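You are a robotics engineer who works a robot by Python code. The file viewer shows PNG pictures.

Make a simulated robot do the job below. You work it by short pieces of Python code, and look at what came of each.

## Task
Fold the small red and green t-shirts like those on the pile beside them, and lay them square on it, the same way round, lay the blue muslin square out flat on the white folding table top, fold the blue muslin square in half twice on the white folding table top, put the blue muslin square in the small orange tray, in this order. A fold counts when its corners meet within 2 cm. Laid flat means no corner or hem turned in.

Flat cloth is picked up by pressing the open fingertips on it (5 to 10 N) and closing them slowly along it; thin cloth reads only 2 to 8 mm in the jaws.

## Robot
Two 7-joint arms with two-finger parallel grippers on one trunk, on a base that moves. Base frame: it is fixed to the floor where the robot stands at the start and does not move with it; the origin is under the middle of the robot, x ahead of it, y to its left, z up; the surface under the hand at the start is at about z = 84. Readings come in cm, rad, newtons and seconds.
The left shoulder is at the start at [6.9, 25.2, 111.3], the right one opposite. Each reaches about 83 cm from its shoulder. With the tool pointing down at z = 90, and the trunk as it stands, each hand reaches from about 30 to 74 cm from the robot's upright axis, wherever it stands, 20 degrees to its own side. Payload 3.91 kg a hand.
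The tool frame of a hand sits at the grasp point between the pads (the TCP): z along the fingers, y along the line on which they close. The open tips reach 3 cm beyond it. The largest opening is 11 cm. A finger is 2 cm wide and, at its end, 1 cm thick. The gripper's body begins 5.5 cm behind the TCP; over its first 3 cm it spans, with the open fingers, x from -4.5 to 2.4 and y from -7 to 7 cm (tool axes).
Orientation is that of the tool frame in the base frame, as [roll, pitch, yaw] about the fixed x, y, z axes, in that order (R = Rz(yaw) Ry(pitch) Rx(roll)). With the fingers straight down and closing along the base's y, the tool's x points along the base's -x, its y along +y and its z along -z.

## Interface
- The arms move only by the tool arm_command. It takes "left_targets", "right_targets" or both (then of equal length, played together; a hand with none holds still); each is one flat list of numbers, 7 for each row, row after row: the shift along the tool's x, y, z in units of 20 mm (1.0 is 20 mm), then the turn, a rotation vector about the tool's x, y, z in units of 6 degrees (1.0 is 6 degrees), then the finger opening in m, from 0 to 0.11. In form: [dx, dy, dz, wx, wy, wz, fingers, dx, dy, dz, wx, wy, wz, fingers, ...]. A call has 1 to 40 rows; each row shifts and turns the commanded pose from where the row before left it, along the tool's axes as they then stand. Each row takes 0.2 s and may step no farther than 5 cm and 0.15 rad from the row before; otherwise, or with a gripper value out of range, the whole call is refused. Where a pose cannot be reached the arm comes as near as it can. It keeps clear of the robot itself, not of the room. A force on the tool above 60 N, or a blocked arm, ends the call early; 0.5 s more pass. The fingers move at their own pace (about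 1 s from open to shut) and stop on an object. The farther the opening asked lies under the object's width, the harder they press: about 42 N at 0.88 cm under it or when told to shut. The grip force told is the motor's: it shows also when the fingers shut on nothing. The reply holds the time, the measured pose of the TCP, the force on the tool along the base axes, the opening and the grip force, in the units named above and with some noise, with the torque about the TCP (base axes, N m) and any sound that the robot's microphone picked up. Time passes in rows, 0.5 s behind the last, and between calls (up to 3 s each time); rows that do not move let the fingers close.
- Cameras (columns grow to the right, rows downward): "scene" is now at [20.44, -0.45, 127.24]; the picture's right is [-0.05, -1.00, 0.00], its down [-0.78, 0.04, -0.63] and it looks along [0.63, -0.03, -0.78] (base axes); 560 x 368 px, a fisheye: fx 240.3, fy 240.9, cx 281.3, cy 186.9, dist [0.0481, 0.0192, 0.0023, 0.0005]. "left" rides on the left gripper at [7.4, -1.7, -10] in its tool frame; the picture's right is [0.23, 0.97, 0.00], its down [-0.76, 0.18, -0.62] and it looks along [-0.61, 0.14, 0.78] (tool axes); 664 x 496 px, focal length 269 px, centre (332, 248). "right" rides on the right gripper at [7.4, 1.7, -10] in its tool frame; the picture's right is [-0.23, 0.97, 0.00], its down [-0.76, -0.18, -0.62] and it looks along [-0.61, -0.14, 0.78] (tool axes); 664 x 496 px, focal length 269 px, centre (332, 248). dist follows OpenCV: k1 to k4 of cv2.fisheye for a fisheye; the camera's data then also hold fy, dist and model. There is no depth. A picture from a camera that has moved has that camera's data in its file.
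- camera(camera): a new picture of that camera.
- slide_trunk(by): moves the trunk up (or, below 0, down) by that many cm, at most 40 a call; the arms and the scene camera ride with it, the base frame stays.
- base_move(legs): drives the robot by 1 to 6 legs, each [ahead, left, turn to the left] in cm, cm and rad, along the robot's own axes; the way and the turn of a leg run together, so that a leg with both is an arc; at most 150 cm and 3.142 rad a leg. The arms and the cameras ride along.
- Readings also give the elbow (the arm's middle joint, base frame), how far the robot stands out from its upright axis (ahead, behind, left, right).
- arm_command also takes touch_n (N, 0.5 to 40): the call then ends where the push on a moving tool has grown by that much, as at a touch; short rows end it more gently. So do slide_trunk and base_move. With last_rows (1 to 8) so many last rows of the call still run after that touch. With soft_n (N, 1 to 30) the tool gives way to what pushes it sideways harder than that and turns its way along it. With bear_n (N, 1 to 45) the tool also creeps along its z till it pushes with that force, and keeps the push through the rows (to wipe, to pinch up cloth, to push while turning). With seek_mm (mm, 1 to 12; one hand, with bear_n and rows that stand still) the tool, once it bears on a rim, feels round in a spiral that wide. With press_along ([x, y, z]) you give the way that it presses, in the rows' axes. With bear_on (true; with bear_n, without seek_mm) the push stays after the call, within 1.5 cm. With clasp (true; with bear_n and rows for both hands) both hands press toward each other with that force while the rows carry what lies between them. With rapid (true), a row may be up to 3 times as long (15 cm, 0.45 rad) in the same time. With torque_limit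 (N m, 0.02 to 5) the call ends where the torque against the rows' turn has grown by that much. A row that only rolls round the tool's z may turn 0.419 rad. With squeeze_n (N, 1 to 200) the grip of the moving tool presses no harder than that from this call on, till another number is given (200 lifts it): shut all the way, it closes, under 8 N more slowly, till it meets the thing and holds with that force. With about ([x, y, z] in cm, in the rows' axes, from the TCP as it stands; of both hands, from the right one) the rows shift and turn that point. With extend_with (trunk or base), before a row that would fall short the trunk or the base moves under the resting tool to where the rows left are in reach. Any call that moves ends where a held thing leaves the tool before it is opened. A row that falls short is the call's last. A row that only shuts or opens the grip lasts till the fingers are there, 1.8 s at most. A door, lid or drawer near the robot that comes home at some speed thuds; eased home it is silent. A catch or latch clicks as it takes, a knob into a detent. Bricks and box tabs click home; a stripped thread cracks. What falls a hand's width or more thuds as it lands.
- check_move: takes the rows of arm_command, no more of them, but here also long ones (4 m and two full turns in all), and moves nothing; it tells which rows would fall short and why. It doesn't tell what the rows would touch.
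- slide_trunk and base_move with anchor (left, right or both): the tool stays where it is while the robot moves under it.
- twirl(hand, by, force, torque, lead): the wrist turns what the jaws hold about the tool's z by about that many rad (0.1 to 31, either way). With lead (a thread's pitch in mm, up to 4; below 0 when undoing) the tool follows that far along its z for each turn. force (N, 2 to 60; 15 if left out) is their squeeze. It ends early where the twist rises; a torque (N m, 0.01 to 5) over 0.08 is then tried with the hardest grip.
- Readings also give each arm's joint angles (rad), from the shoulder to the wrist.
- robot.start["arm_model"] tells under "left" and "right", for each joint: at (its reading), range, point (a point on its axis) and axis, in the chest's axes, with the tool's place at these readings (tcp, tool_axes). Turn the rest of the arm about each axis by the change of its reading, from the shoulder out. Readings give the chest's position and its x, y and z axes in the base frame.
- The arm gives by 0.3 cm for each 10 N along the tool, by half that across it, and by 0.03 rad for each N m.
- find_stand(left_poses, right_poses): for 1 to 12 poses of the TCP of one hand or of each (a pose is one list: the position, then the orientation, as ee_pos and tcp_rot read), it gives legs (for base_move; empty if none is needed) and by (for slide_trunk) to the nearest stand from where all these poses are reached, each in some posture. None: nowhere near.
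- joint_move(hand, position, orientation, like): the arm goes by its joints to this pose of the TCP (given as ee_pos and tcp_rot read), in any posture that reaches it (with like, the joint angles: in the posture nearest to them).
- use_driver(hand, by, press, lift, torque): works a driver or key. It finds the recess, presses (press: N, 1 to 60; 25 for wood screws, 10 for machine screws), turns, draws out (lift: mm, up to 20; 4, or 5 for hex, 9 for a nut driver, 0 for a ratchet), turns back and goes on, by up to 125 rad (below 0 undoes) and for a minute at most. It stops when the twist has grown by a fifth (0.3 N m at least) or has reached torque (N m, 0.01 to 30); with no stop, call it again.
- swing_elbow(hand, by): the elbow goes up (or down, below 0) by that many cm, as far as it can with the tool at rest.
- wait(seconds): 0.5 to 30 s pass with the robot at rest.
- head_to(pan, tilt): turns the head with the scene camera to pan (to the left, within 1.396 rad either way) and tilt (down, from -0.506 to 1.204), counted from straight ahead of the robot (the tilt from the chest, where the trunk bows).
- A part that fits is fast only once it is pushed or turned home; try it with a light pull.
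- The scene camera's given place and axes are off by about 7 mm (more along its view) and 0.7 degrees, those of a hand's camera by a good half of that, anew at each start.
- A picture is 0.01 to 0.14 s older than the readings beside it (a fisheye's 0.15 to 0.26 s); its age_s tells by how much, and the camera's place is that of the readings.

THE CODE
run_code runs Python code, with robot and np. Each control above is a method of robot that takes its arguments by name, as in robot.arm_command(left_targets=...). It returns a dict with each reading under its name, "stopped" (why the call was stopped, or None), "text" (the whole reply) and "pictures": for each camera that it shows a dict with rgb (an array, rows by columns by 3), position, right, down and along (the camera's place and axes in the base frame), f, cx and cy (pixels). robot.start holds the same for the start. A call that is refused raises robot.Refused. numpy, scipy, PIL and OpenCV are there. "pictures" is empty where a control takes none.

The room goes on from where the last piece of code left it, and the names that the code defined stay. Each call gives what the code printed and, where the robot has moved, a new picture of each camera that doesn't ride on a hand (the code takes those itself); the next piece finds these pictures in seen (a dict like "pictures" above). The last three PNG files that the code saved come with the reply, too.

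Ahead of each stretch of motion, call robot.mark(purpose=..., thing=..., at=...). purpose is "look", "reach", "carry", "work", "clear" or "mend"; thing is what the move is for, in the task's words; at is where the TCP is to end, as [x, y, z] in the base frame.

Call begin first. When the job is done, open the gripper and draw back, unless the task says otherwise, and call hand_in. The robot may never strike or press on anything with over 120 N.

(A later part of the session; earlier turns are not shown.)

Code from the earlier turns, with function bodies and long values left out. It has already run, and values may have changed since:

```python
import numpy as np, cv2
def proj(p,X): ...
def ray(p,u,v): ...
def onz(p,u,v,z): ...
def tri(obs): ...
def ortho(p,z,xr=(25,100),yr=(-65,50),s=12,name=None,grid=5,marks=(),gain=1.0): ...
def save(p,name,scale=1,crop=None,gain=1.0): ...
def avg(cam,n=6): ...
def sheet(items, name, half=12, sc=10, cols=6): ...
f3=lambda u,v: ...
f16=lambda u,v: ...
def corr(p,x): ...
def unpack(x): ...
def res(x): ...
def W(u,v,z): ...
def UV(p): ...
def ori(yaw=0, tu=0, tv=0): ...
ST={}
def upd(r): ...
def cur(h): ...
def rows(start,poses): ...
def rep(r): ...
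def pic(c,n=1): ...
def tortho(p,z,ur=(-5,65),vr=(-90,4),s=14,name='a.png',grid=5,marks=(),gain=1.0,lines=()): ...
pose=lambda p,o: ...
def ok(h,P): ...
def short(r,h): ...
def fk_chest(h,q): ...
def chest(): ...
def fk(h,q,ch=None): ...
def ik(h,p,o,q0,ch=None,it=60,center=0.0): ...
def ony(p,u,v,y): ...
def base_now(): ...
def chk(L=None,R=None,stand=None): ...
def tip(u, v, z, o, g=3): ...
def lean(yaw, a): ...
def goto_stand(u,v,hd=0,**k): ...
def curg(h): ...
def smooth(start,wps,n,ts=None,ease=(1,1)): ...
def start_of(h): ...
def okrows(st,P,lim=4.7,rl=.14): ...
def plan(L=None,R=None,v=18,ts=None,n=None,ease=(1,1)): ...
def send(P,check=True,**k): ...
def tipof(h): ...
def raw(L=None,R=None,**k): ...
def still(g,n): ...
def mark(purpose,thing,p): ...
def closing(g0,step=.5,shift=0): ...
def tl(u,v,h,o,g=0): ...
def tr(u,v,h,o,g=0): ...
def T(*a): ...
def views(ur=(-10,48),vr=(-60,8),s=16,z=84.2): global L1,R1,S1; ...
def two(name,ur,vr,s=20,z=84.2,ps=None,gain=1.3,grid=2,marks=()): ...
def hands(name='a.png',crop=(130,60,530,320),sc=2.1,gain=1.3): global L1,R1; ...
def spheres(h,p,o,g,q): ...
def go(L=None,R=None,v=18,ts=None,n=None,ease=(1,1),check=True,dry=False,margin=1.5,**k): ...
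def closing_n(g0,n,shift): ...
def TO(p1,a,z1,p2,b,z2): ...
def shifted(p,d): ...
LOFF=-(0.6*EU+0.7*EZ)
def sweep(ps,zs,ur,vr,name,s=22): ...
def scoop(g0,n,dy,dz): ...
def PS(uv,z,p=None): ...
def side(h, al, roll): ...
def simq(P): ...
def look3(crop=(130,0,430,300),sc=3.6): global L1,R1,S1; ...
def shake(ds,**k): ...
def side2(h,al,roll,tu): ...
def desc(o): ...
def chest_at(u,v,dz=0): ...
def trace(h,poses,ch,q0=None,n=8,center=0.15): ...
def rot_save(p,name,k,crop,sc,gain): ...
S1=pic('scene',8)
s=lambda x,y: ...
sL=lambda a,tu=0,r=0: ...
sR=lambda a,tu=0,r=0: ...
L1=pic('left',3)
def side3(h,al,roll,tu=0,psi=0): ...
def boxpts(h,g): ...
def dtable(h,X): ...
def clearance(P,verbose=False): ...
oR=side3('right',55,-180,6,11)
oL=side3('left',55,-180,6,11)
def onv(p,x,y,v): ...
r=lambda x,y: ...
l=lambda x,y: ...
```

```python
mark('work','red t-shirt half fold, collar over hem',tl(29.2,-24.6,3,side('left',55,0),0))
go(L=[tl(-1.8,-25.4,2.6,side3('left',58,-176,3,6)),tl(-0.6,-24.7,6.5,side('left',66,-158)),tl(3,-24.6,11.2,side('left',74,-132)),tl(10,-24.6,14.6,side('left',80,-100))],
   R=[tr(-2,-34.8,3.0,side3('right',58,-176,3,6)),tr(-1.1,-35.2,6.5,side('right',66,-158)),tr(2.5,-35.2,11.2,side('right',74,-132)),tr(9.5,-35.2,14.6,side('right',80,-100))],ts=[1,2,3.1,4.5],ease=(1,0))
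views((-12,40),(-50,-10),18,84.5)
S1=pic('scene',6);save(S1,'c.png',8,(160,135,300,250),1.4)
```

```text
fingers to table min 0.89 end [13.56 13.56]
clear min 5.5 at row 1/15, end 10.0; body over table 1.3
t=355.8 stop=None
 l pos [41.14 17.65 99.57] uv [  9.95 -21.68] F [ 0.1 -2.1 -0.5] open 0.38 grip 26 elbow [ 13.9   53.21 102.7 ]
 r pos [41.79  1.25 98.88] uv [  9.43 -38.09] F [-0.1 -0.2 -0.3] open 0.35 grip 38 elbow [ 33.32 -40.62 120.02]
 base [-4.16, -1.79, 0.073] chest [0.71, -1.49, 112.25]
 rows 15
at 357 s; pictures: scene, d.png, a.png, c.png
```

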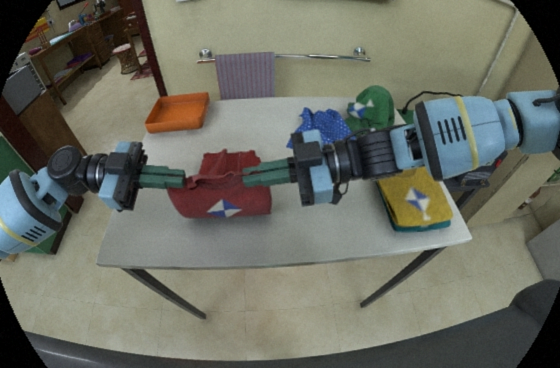

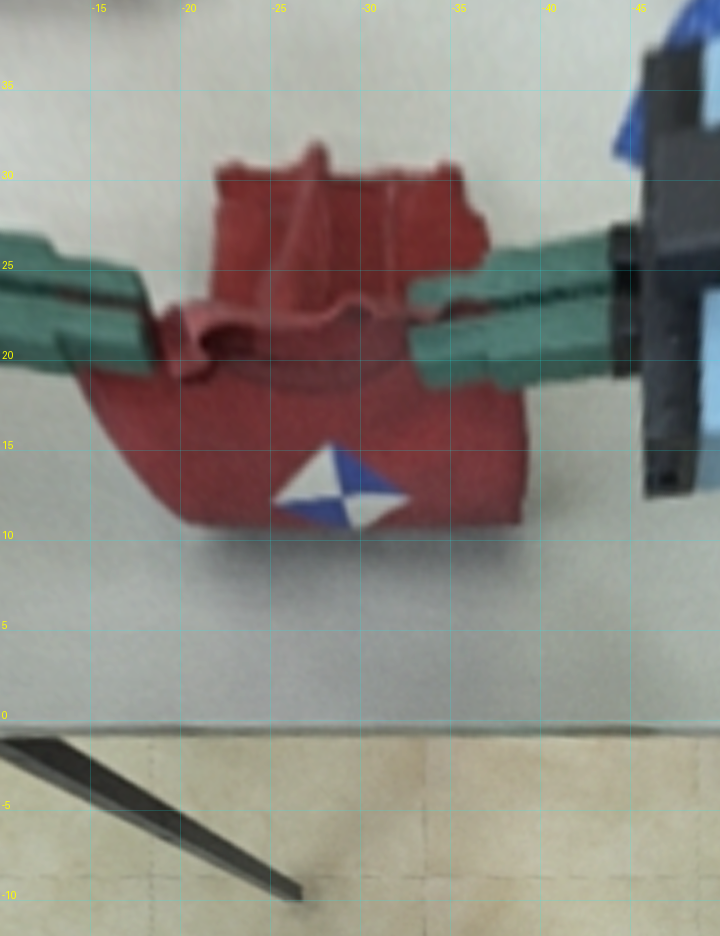

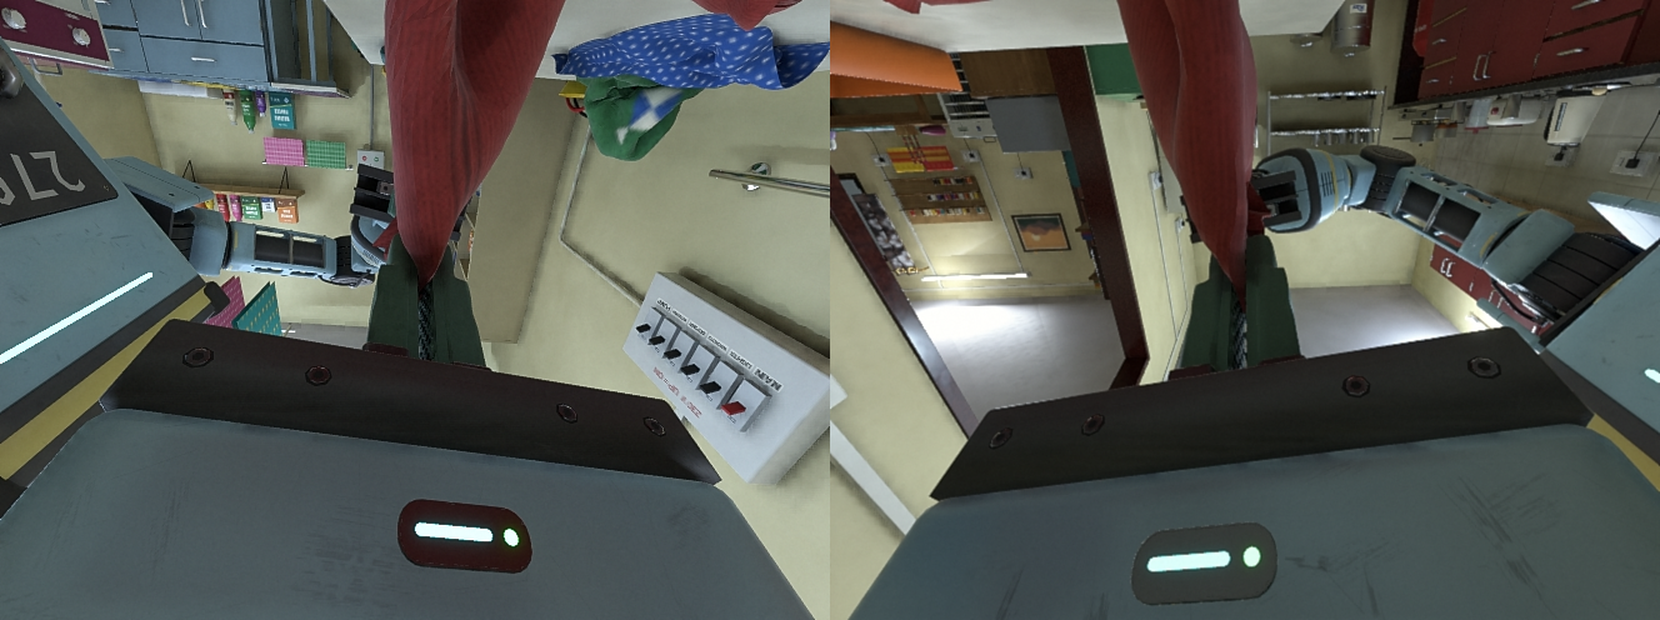

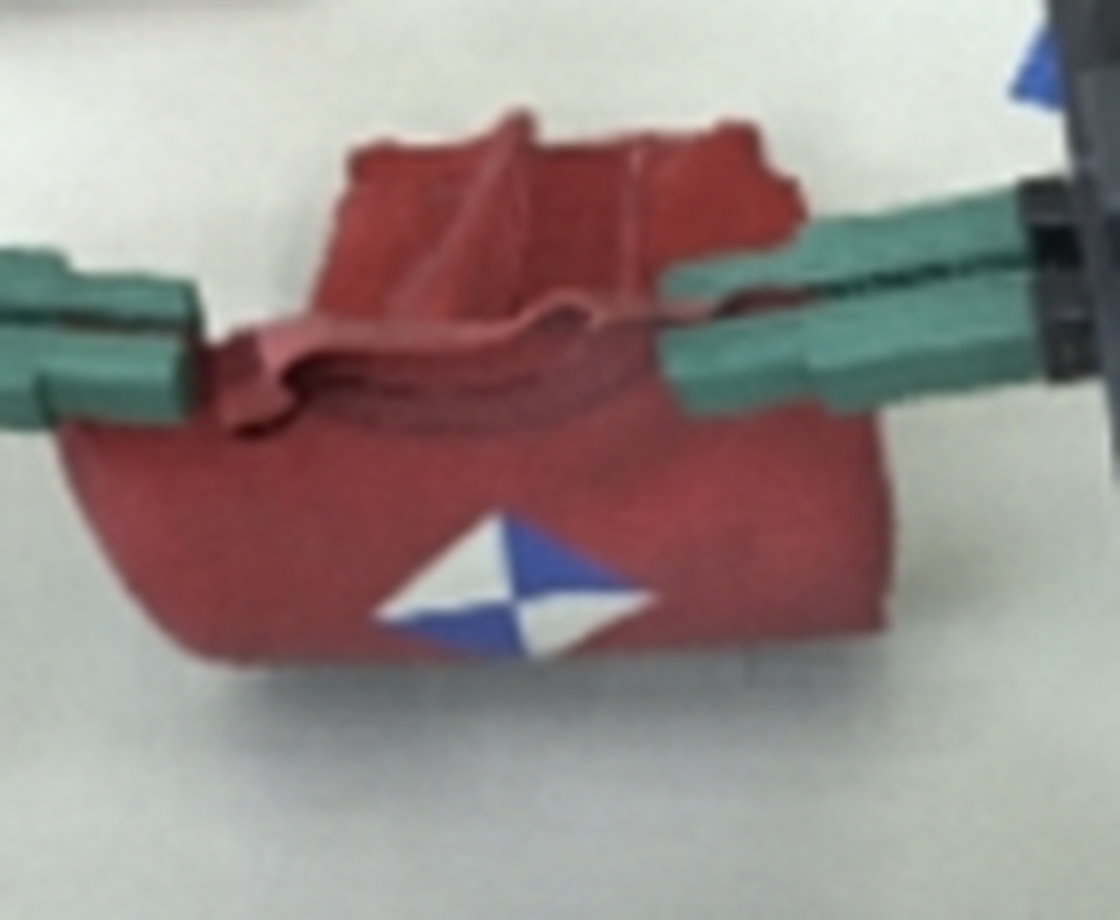

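```python
go(L=[tl(17.6,-24.5,14.6,side('left',78,-72)),tl(24,-24.3,10.4,side('left',70,-42)),tl(28,-24.1,5.6,side('left',62,-15)),tl(29.1,-24.1,3.2,side('left',58,-2))],
   R=[tr(17.1,-34.9,14.6,side('right',78,-72)),tr(23.4,-34.6,10.4,side('right',70,-42)),tr(27.3,-34.4,5.6,side('right',62,-15)),tr(28.4,-34.4,3.2,side('right',58,-2))],ts=[1,2,2.9,3.4],ease=(0,1))
views((2,40),(-48,-12),24,86)
```

```text
fingers to table min 2.42 end [2.42 2.42]
clear min 8.7 at row 15/15, end 8.7; body over table 1.8
t=360.1 stop=None
 l pos [60.23 19.17 89.25] uv [ 29.1  -21.52] F [ 0.6 -1.1 -0.3] open 0.35 grip 26 elbow [ 28.99  40.11 104.  ]
 r pos [60.67  3.72 88.58] uv [ 28.44 -36.96] F [-0.1 -0.6  0. ] open 0.35 grip 38 elbow [ 37.7  -25.98 112.22]
 base [-4.16, -1.79, 0.073] chest [0.76, -1.49, 112.2]
 rows 15
at 360 s; pictures: scene, d.png, a.png
```

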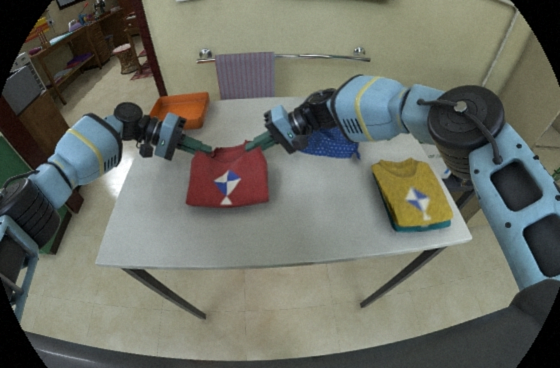

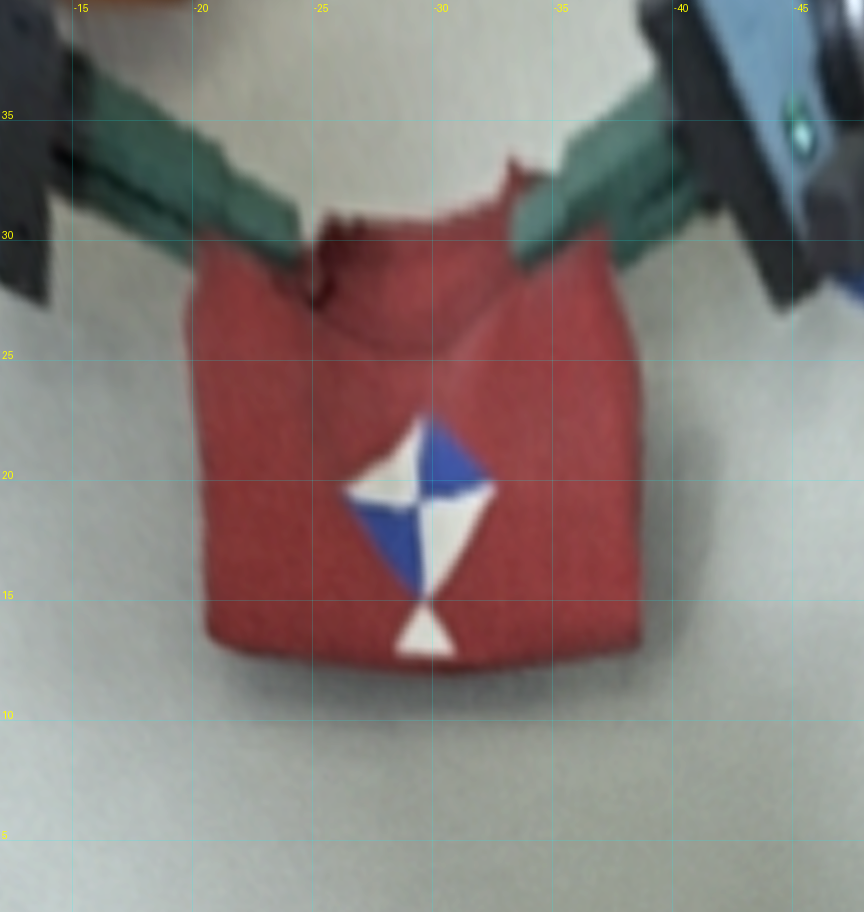

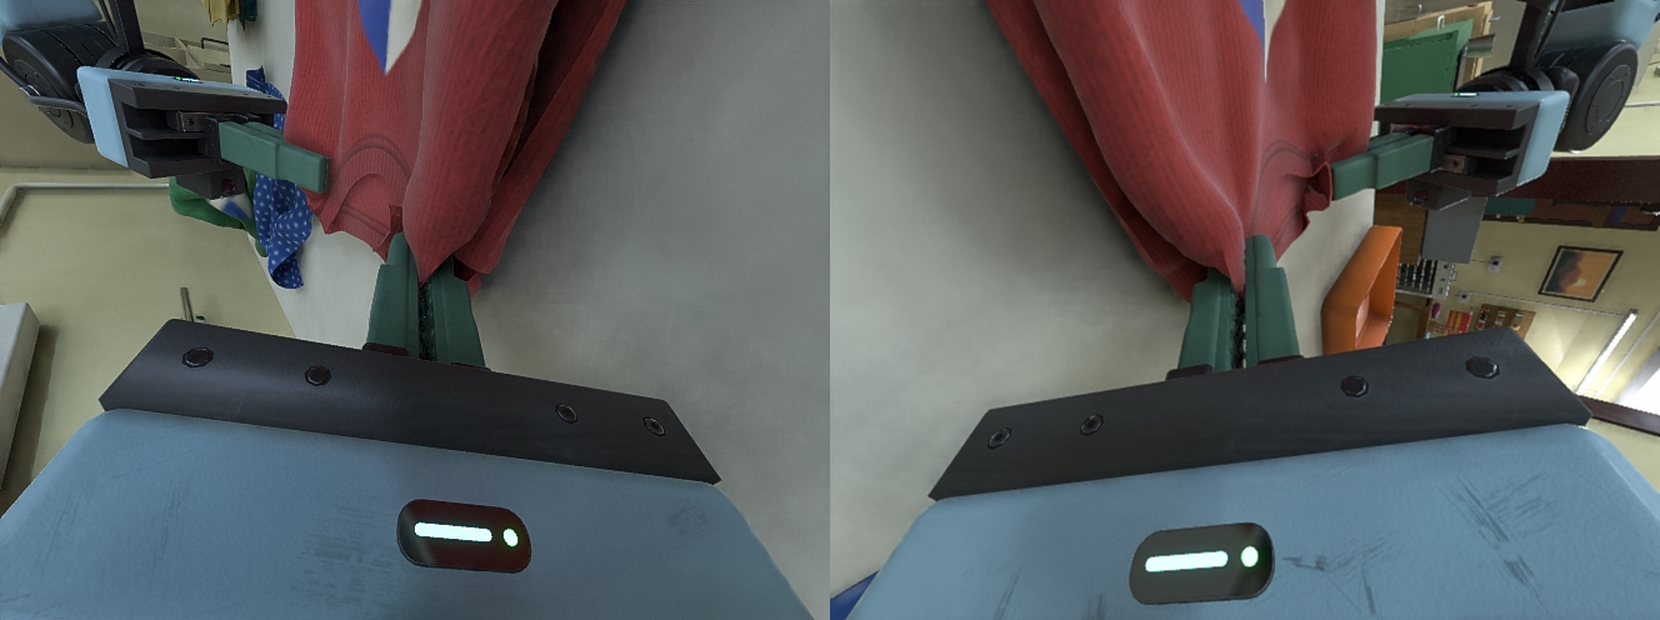

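```python
R1=pic('right',4);L1=pic('left',4)
save(L1,'a.png',5,(240,100,450,270),1.7);save(R1,'b.png',5,(220,100,430,270),1.7)
two('c.png',(10,36),(-42,-16),s=30,z=85,ps=[shifted(L1,LOFF),R1])
```

```text
at 360 s; pictures: a.png, b.png, c.png
```

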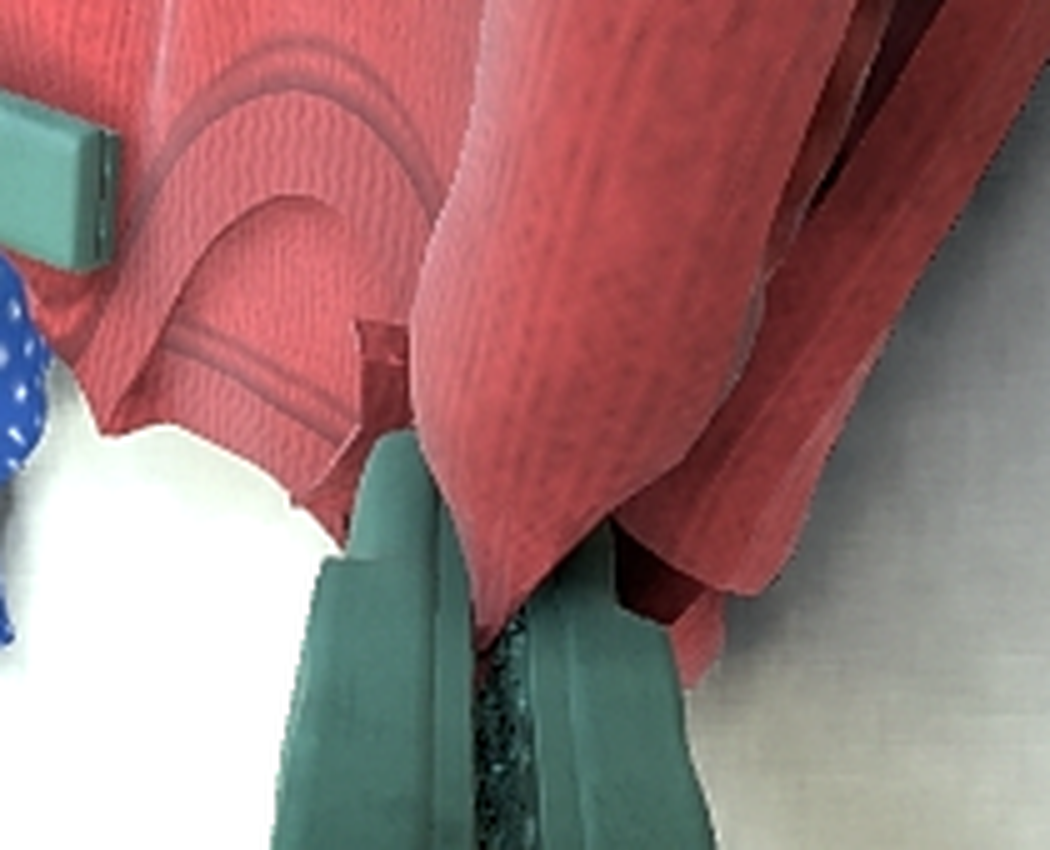

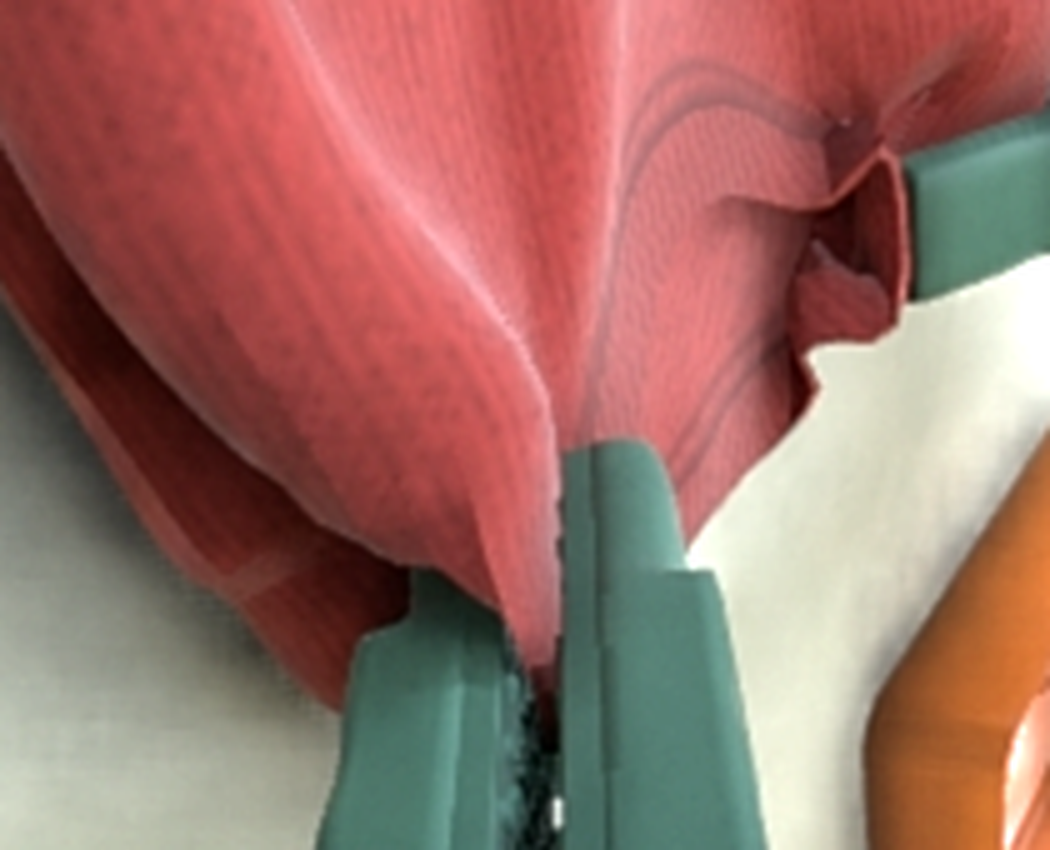

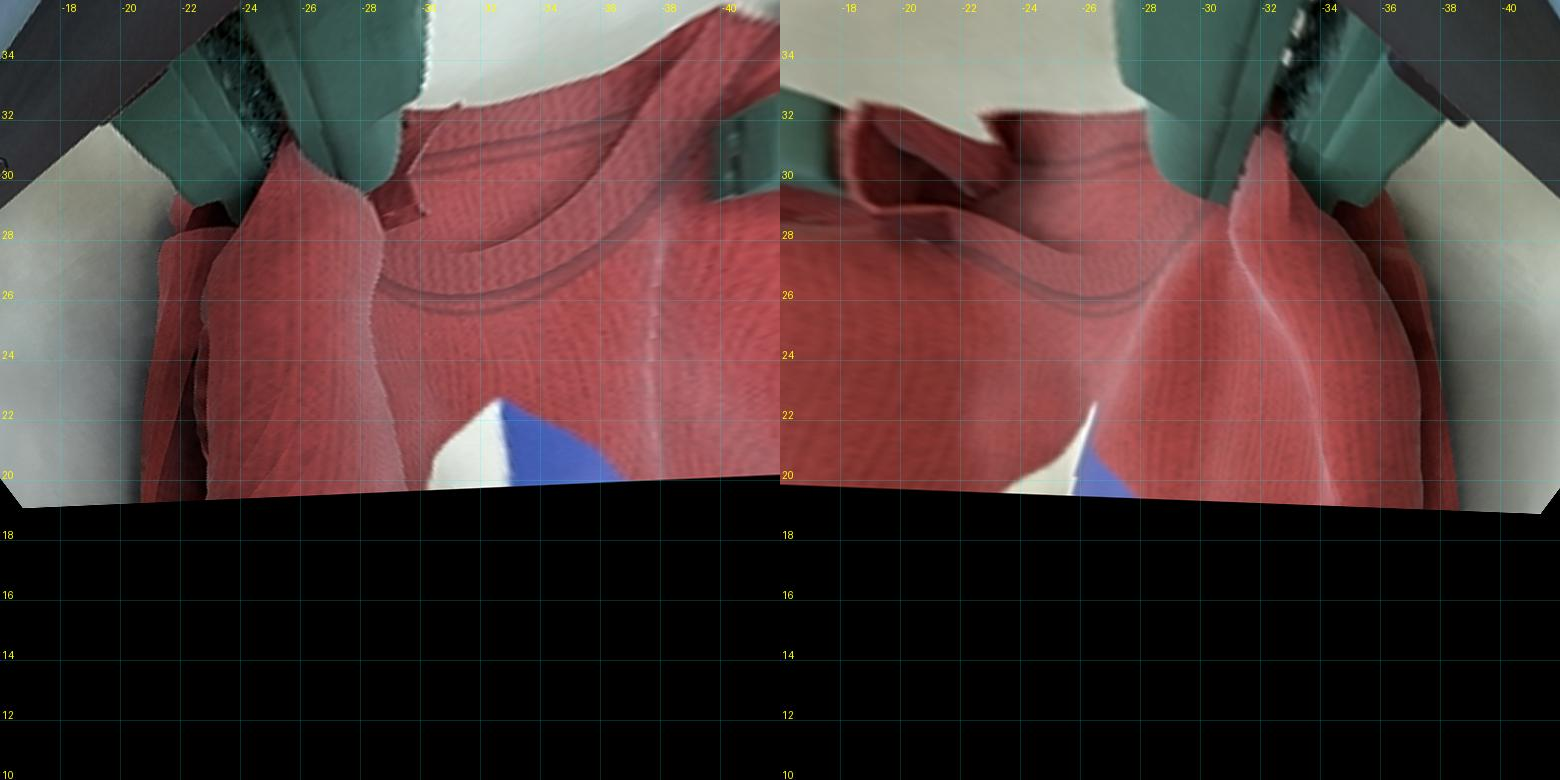

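```python
mark('clear','red t-shirt',tl(24,-18,7,side('left',45,-20),2.6))
go(L=[tl(28.6,-24.1,2.8,side('left',58,0),0),tl(28.6,-24.0,3.1,side('left',58,0),1.8),tl(28.6,-21.5,3.8,side('left',58,0),2.2),tl(28.2,-18.6,4.8,side('left',56,0),2.4),tl(24,-18,7.5,side('left',45,-20),2.6)],
   R=[tr(27.8,-34.4,2.8,side('right',58,0),0),tr(27.8,-34.5,3.1,side('right',58,0),1.8),tr(27.8,-37,3.8,side('right',58,0),2.2),tr(27.4,-40.2,4.8,side('right',56,0),2.4),tr(23.4,-40.8,7.5,side('right',45,-20),2.6)],ts=[.7,2,2.9,3.7,4.8],n=15)
views((2,40),(-48,-12),24,86)
```

```text
fingers to table min 1.62 end [5.83 5.83]
clear min 8.0 at row 6/15, end 19.0; body over table 1.5
t=368.5 stop=None
 l pos [54.75 24.42 94.17] uv [ 24.   -15.89] F [ 0.5 -0.6 -0.2] open 2.55 grip 0 elbow [ 24.49  47.11 108.52]
 r pos [56.13 -2.6  93.48] uv [ 23.46 -42.94] F [-0.2 -1.1 -0.4] open 2.52 grip 0 elbow [ 35.4  -31.49 122.39]
 base [-4.16, -1.79, 0.073] chest [0.8, -1.48, 112.13]
 rows 15
at 368 s; pictures: scene, d.png, a.png
```

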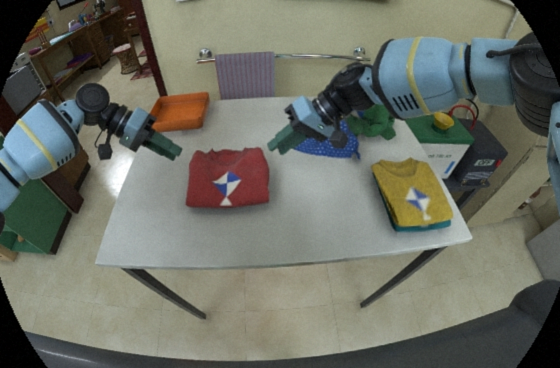

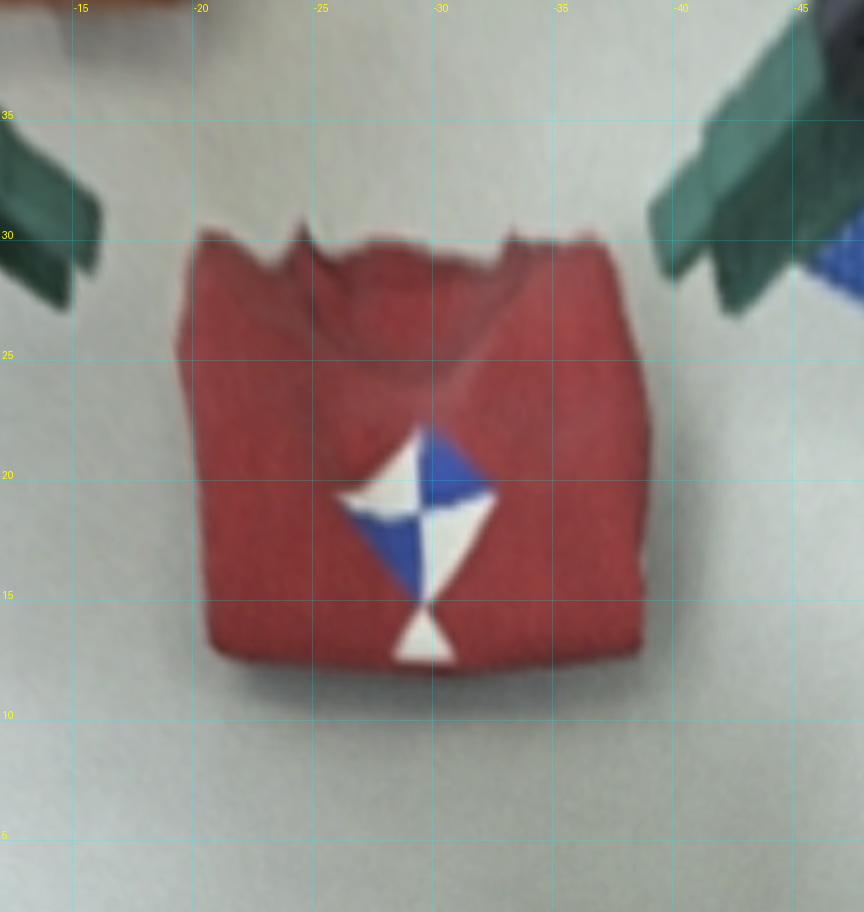

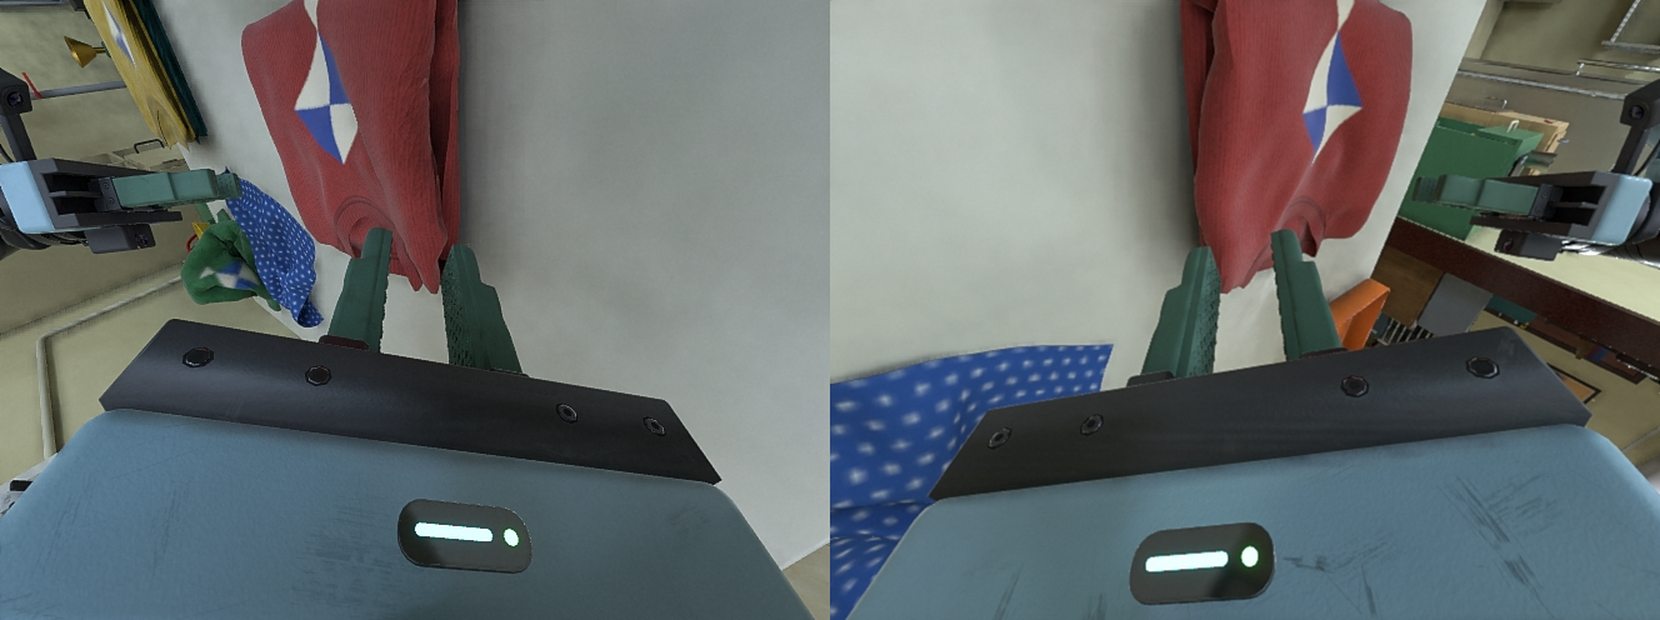

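```python
S1=pic('scene',8);R1=pic('right',3);L1=pic('left',3)
sweep([S1,shifted(L1,LOFF),R1],[86,87,88],(8,34),(-42,-16),'a.png',s=17)
tortho(S1,87.2,(-2,36),(-88,-14),20,'b.png',grid=5)
save(L1,'c.png',3.5,(150,0,420,260),1.5)
```

```text
at 368 s; pictures: a.png, b.png, c.png
```

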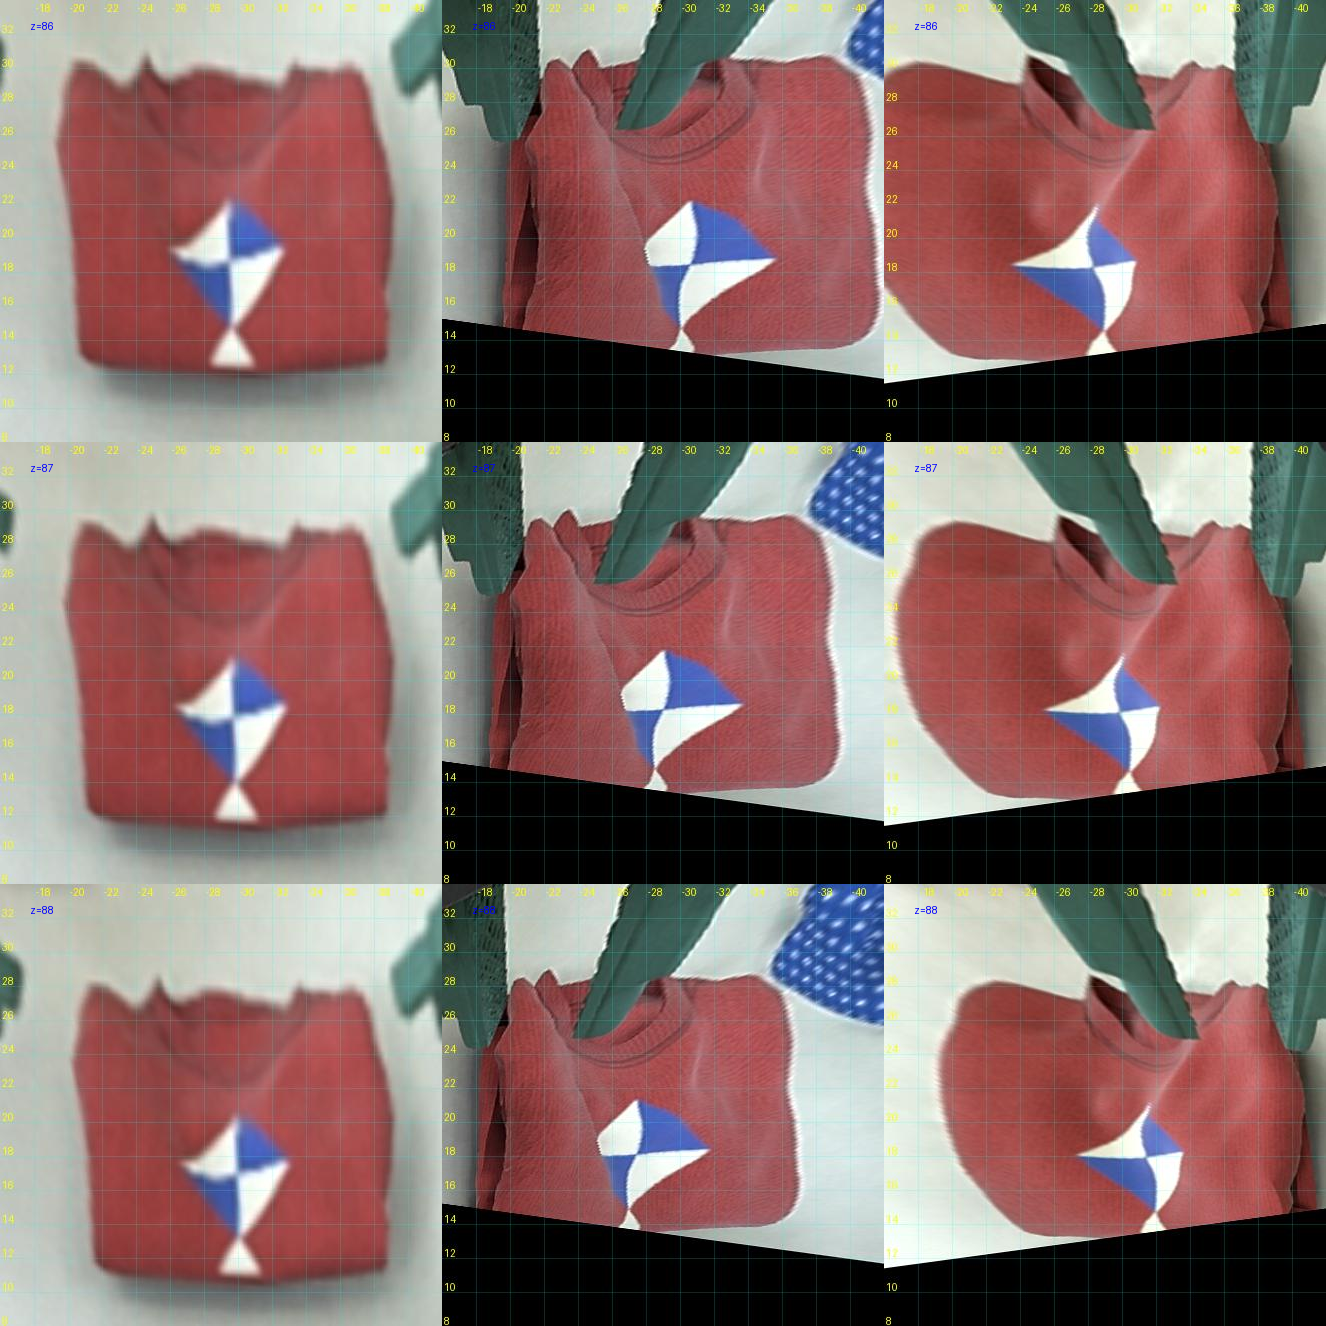

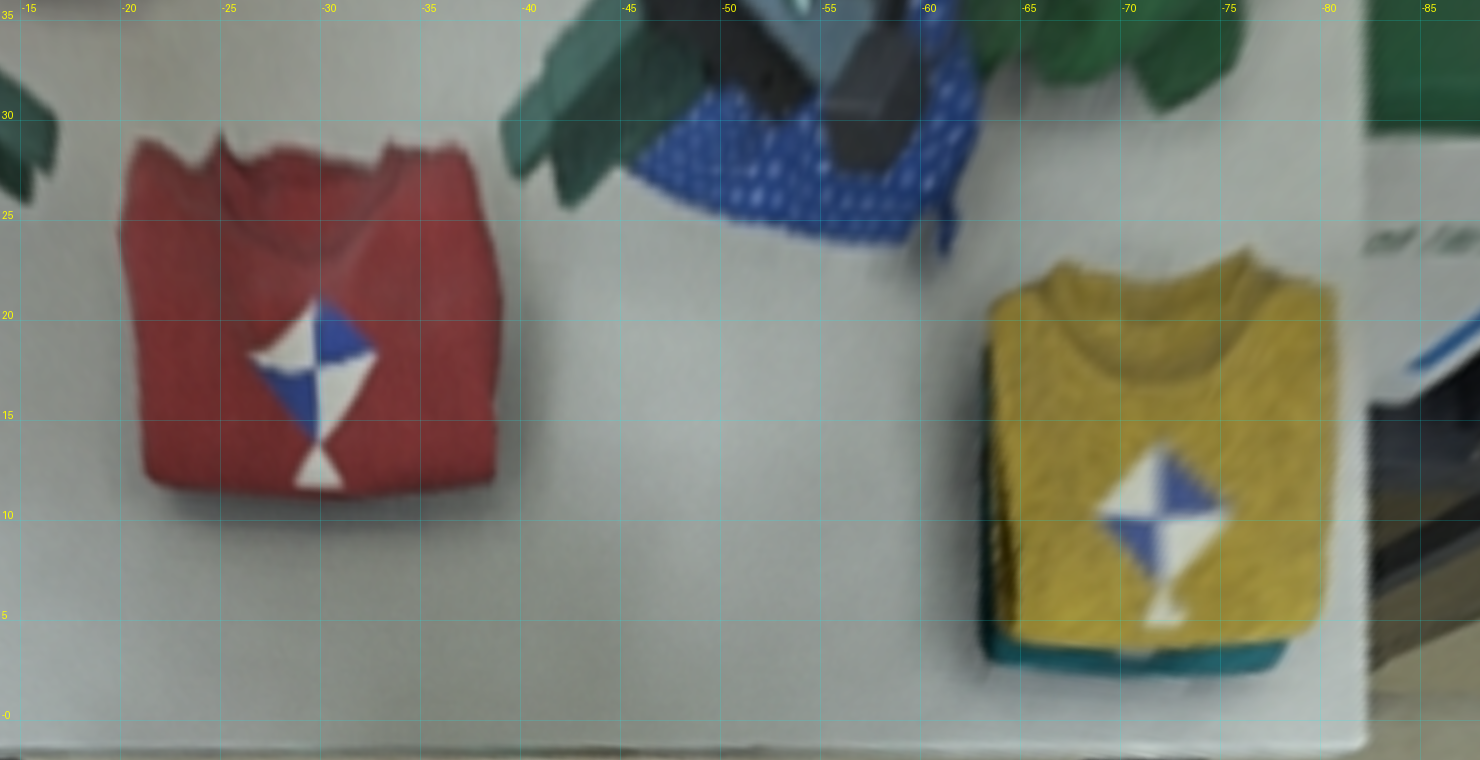

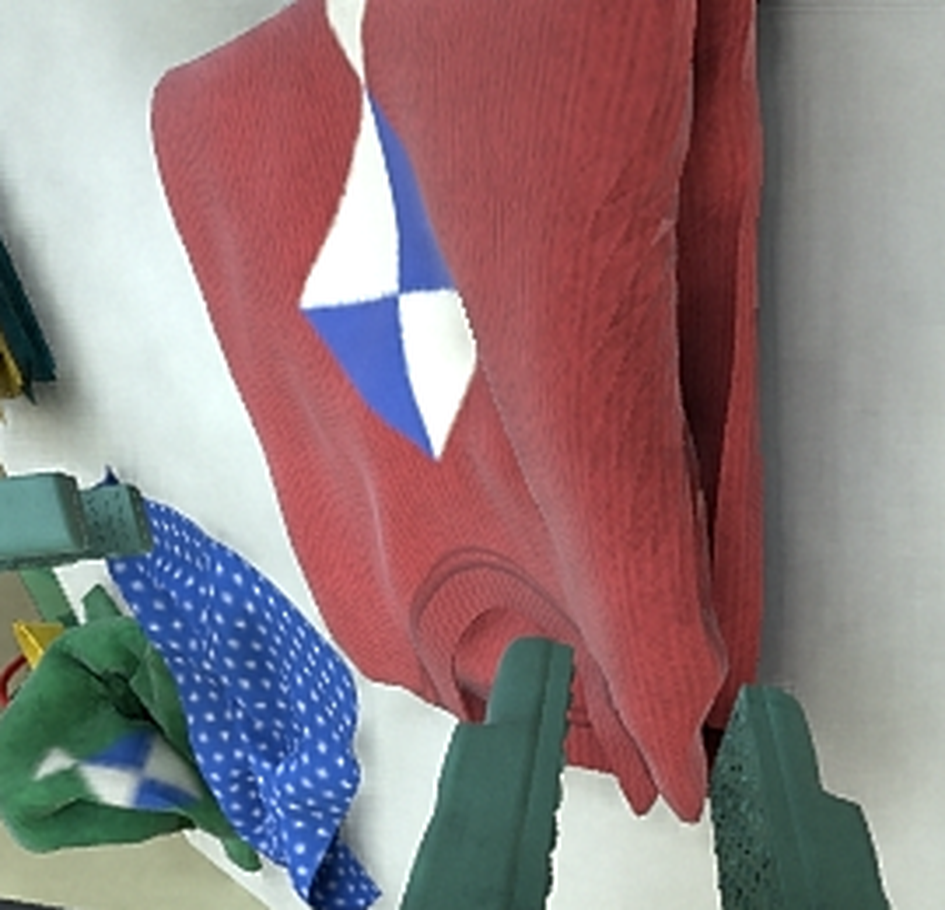

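```python
save(S1,'s.png',2.6)
tortho(S1,0,(-70,110),(-220,10),5,'a.png',grid=20)
for k in ST:
    if 'stand' in k or 'out' in k: print(k,ST[k])
```

```text
stands out [66.0, 30.0, 53.0, 40.0]
right joints allow a turn about the tool's z of [0.349, -6.283]
left joints allow a turn about the tool's z of [2.967, -3.316]
at 368 s; pictures: s.png, a.png
```

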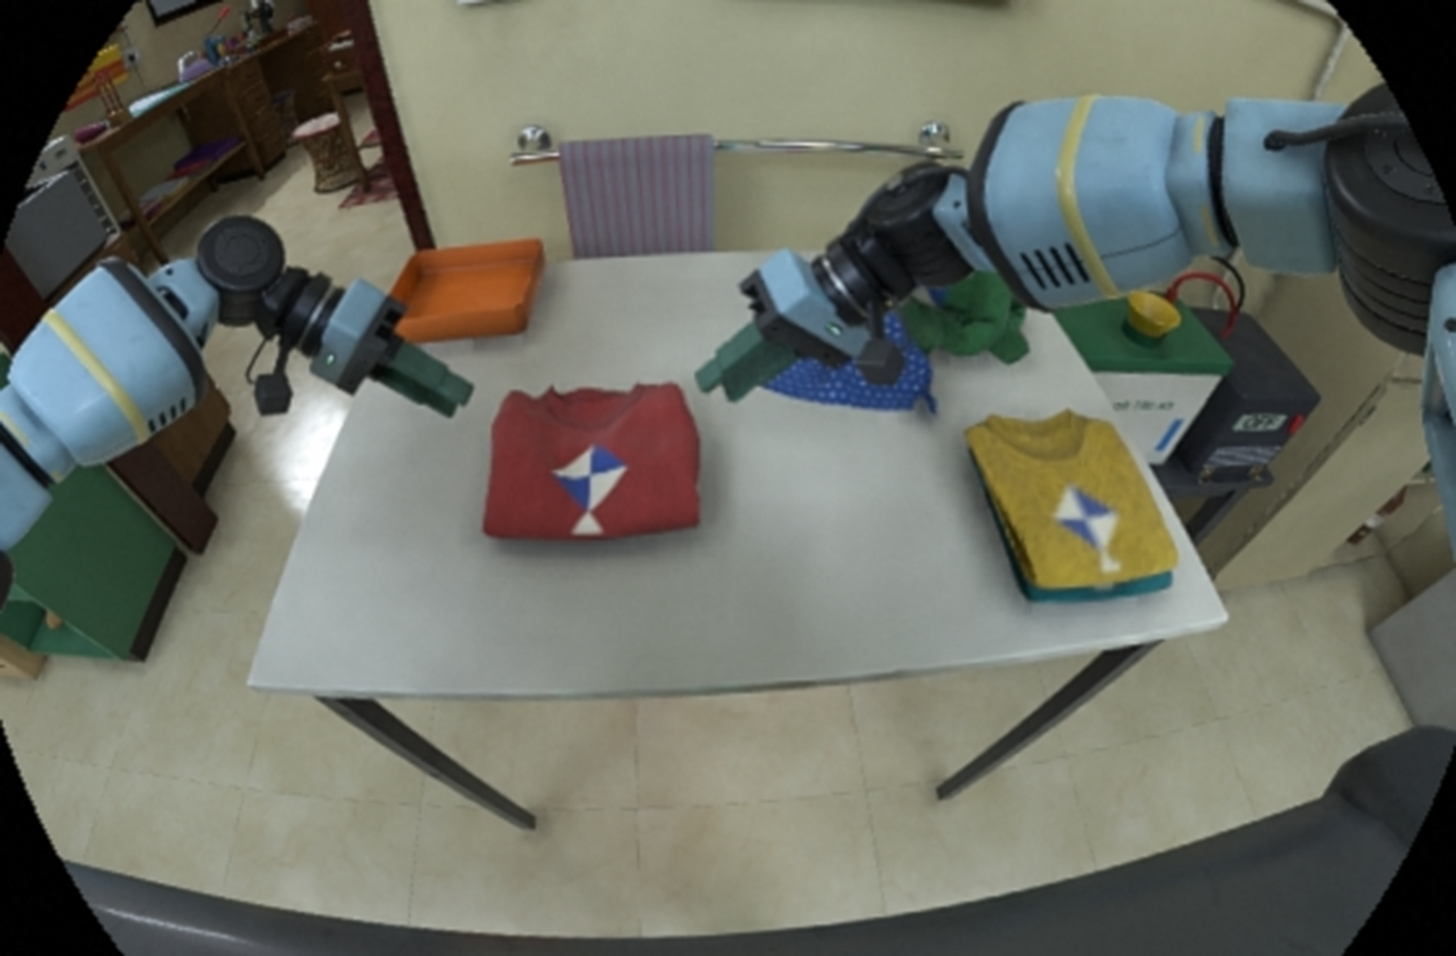

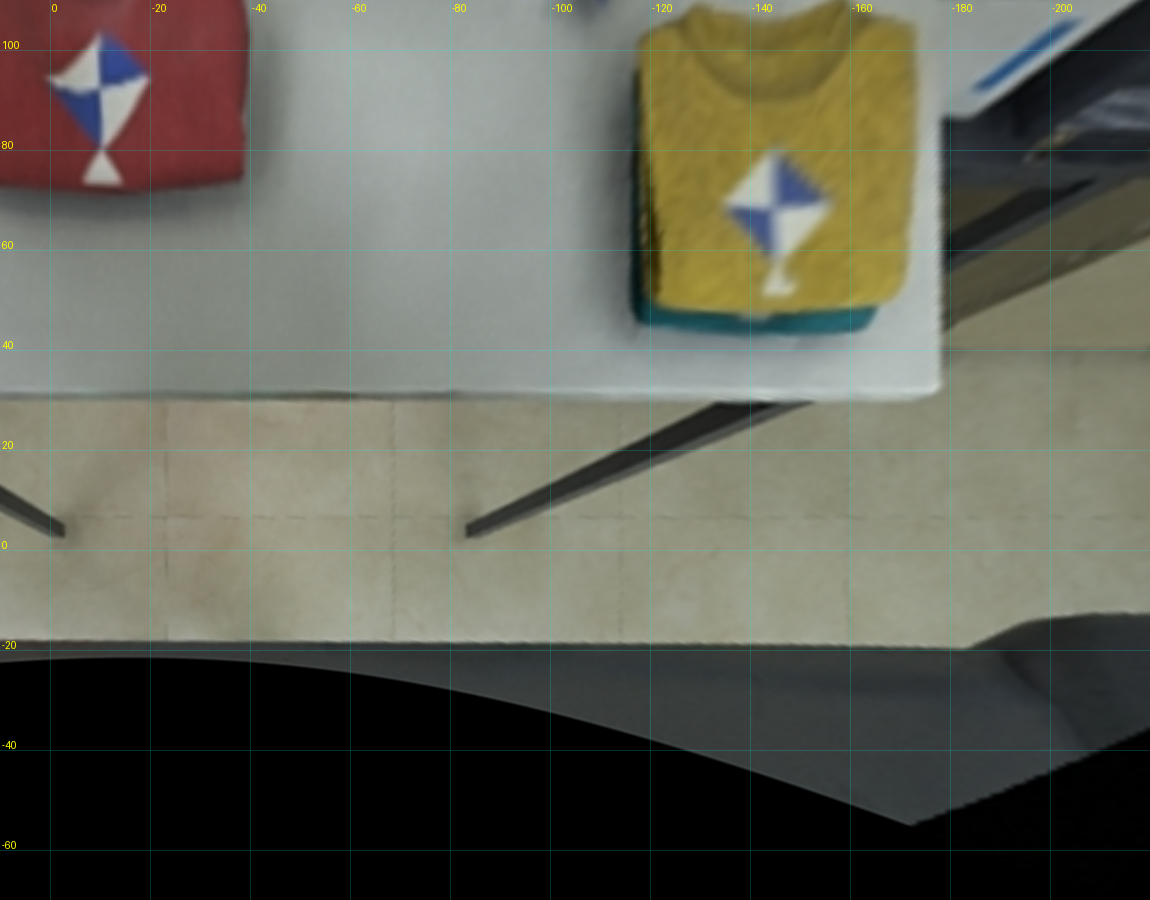

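```python
mark('work','red t-shirt, slide fold over the table edge',tl(2,-24,2,sL(30),0))
go(L=[tl(18,-22.6,6.5,sL(34,0,-5),.5),tl(16.9,-23.6,2.5,sL(30),0)],R=[tr(17.4,-36.4,6.5,sR(34,0,-5),.5),tr(16.3,-35.5,2.5,sR(30),0)],ts=[1.5,2.3])
n=9;w=np.array([.4,.8,1.1,1.2,1.2,1.2,1.1,.8,.4]);w=w/w.sum()*14.9/2
raw(L=still(0,4)+[[x,0,0,0,0,0,0] for x in w],R=still(0,4)+[[x,0,0,0,0,0,0] for x in w],bear_n=2.5)
views((-10,26),(-48,-12),24,86)
```

```text
fingers to table min 2.10 end [2.1 2.1]
clear min 8.6 at row 5/5, end 8.6; body over table 6.5
NOT SENT: right hand would fall short: row 3, 4 (row 3: joint 3, 7 at its end (1 is at the shoulder); short by 1.2 cm and 0.105 rad; another posture of the arm reaches the last pose; with extend_with the robot looks for a place from which the rows are in reach)
Traceback (most recent call last):
  File "code126", line 2, in <module>
    go(L=[tl(18,-22.6,6.5,sL(34,0,-5),.5),tl(16.9,-23.6,2.5,sL(30),0)],R=[tr(17.4,-36.4,6.5,sR(34,0,-5),.5),tr(16.3,-35.5,2.5,sR(30),0)],ts=[1.5,2.3])
    ~~^^^^^^^^^^^^^^^^^^^^^^^^^^^^^^^^^^^^^^^^^^^^^^^^^^^^^^^^^^^^^^^^^^^^^^^^^^^^^^^^^^^^^^^^^^^^^^^^^^^^^^^^^^^^^^^^^^^^^^^^^^^^^^^^^^^^^^^^^^^^^^^^
Exception: reach
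at 368 s; pictures: scene
```

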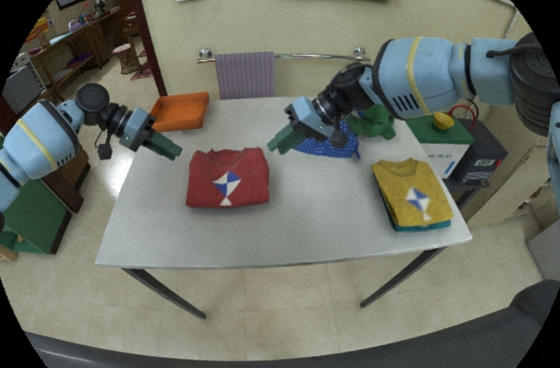

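```python
print(ST['right_joint angles'],ST['left_joint angles'])
for P in[tr(17.4,-36.4,6.5,sR(34,0,-5)),tr(1.4,-35.5,2,sR(30)),tr(-2,-41,1,sR(48)),tr(-2,-35,20,sR(80,0,50))]:
    for q0 in([1.57,.7,-.81,1.85,1.82,-1.25,0.8],ST['right_joint angles']):
        q,e,eo,pts=ik('right',P[0],P[1],q0,center=.1);print(np.round(q,2),round(e,2),np.round(np.r_[UV(pts[3]),pts[3][2]]))
```

```text
[2.499, 0.272, -2.503, 1.335, 0.145, 0.737, 2.738] [1.958, 0.792, -1.482, 1.274, 2.215, -1.232, -0.012]
[ 1.76  0.41 -1.2   1.57  1.55 -1.28  0.98] 0.0 [  1. -74. 102.]
[ 2.7   0.05 -2.57  1.58  0.3   0.55  3.  ] 4.16 [ -1. -63. 129.]
[ 1.65  0.51 -1.34  2.14  1.27 -1.26  1.56] 0.0 [ -2. -77.  99.]
[ 2.81 -0.02 -2.57  2.14  1.13  0.1   2.39] 0.62 [ -4. -61. 132.]
[ 1.24  0.83 -1.08  2.33  1.29 -0.99  1.26] 0.0 [-12. -86.  94.]
[ 2.33  0.72 -2.31  2.33  1.15 -0.2   1.75] 0.0 [ -4. -83. 116.]
[ 1.34  0.74 -0.9   2.4   1.54 -0.65  2.2 ] 0.0 [ -9. -84.  95.]
[ 2.41  0.81 -2.08  2.4   1.33  0.17  2.64] 0.0 [ -6. -85. 118.]
at 368 s; pictures: none, as the robot has not moved
```

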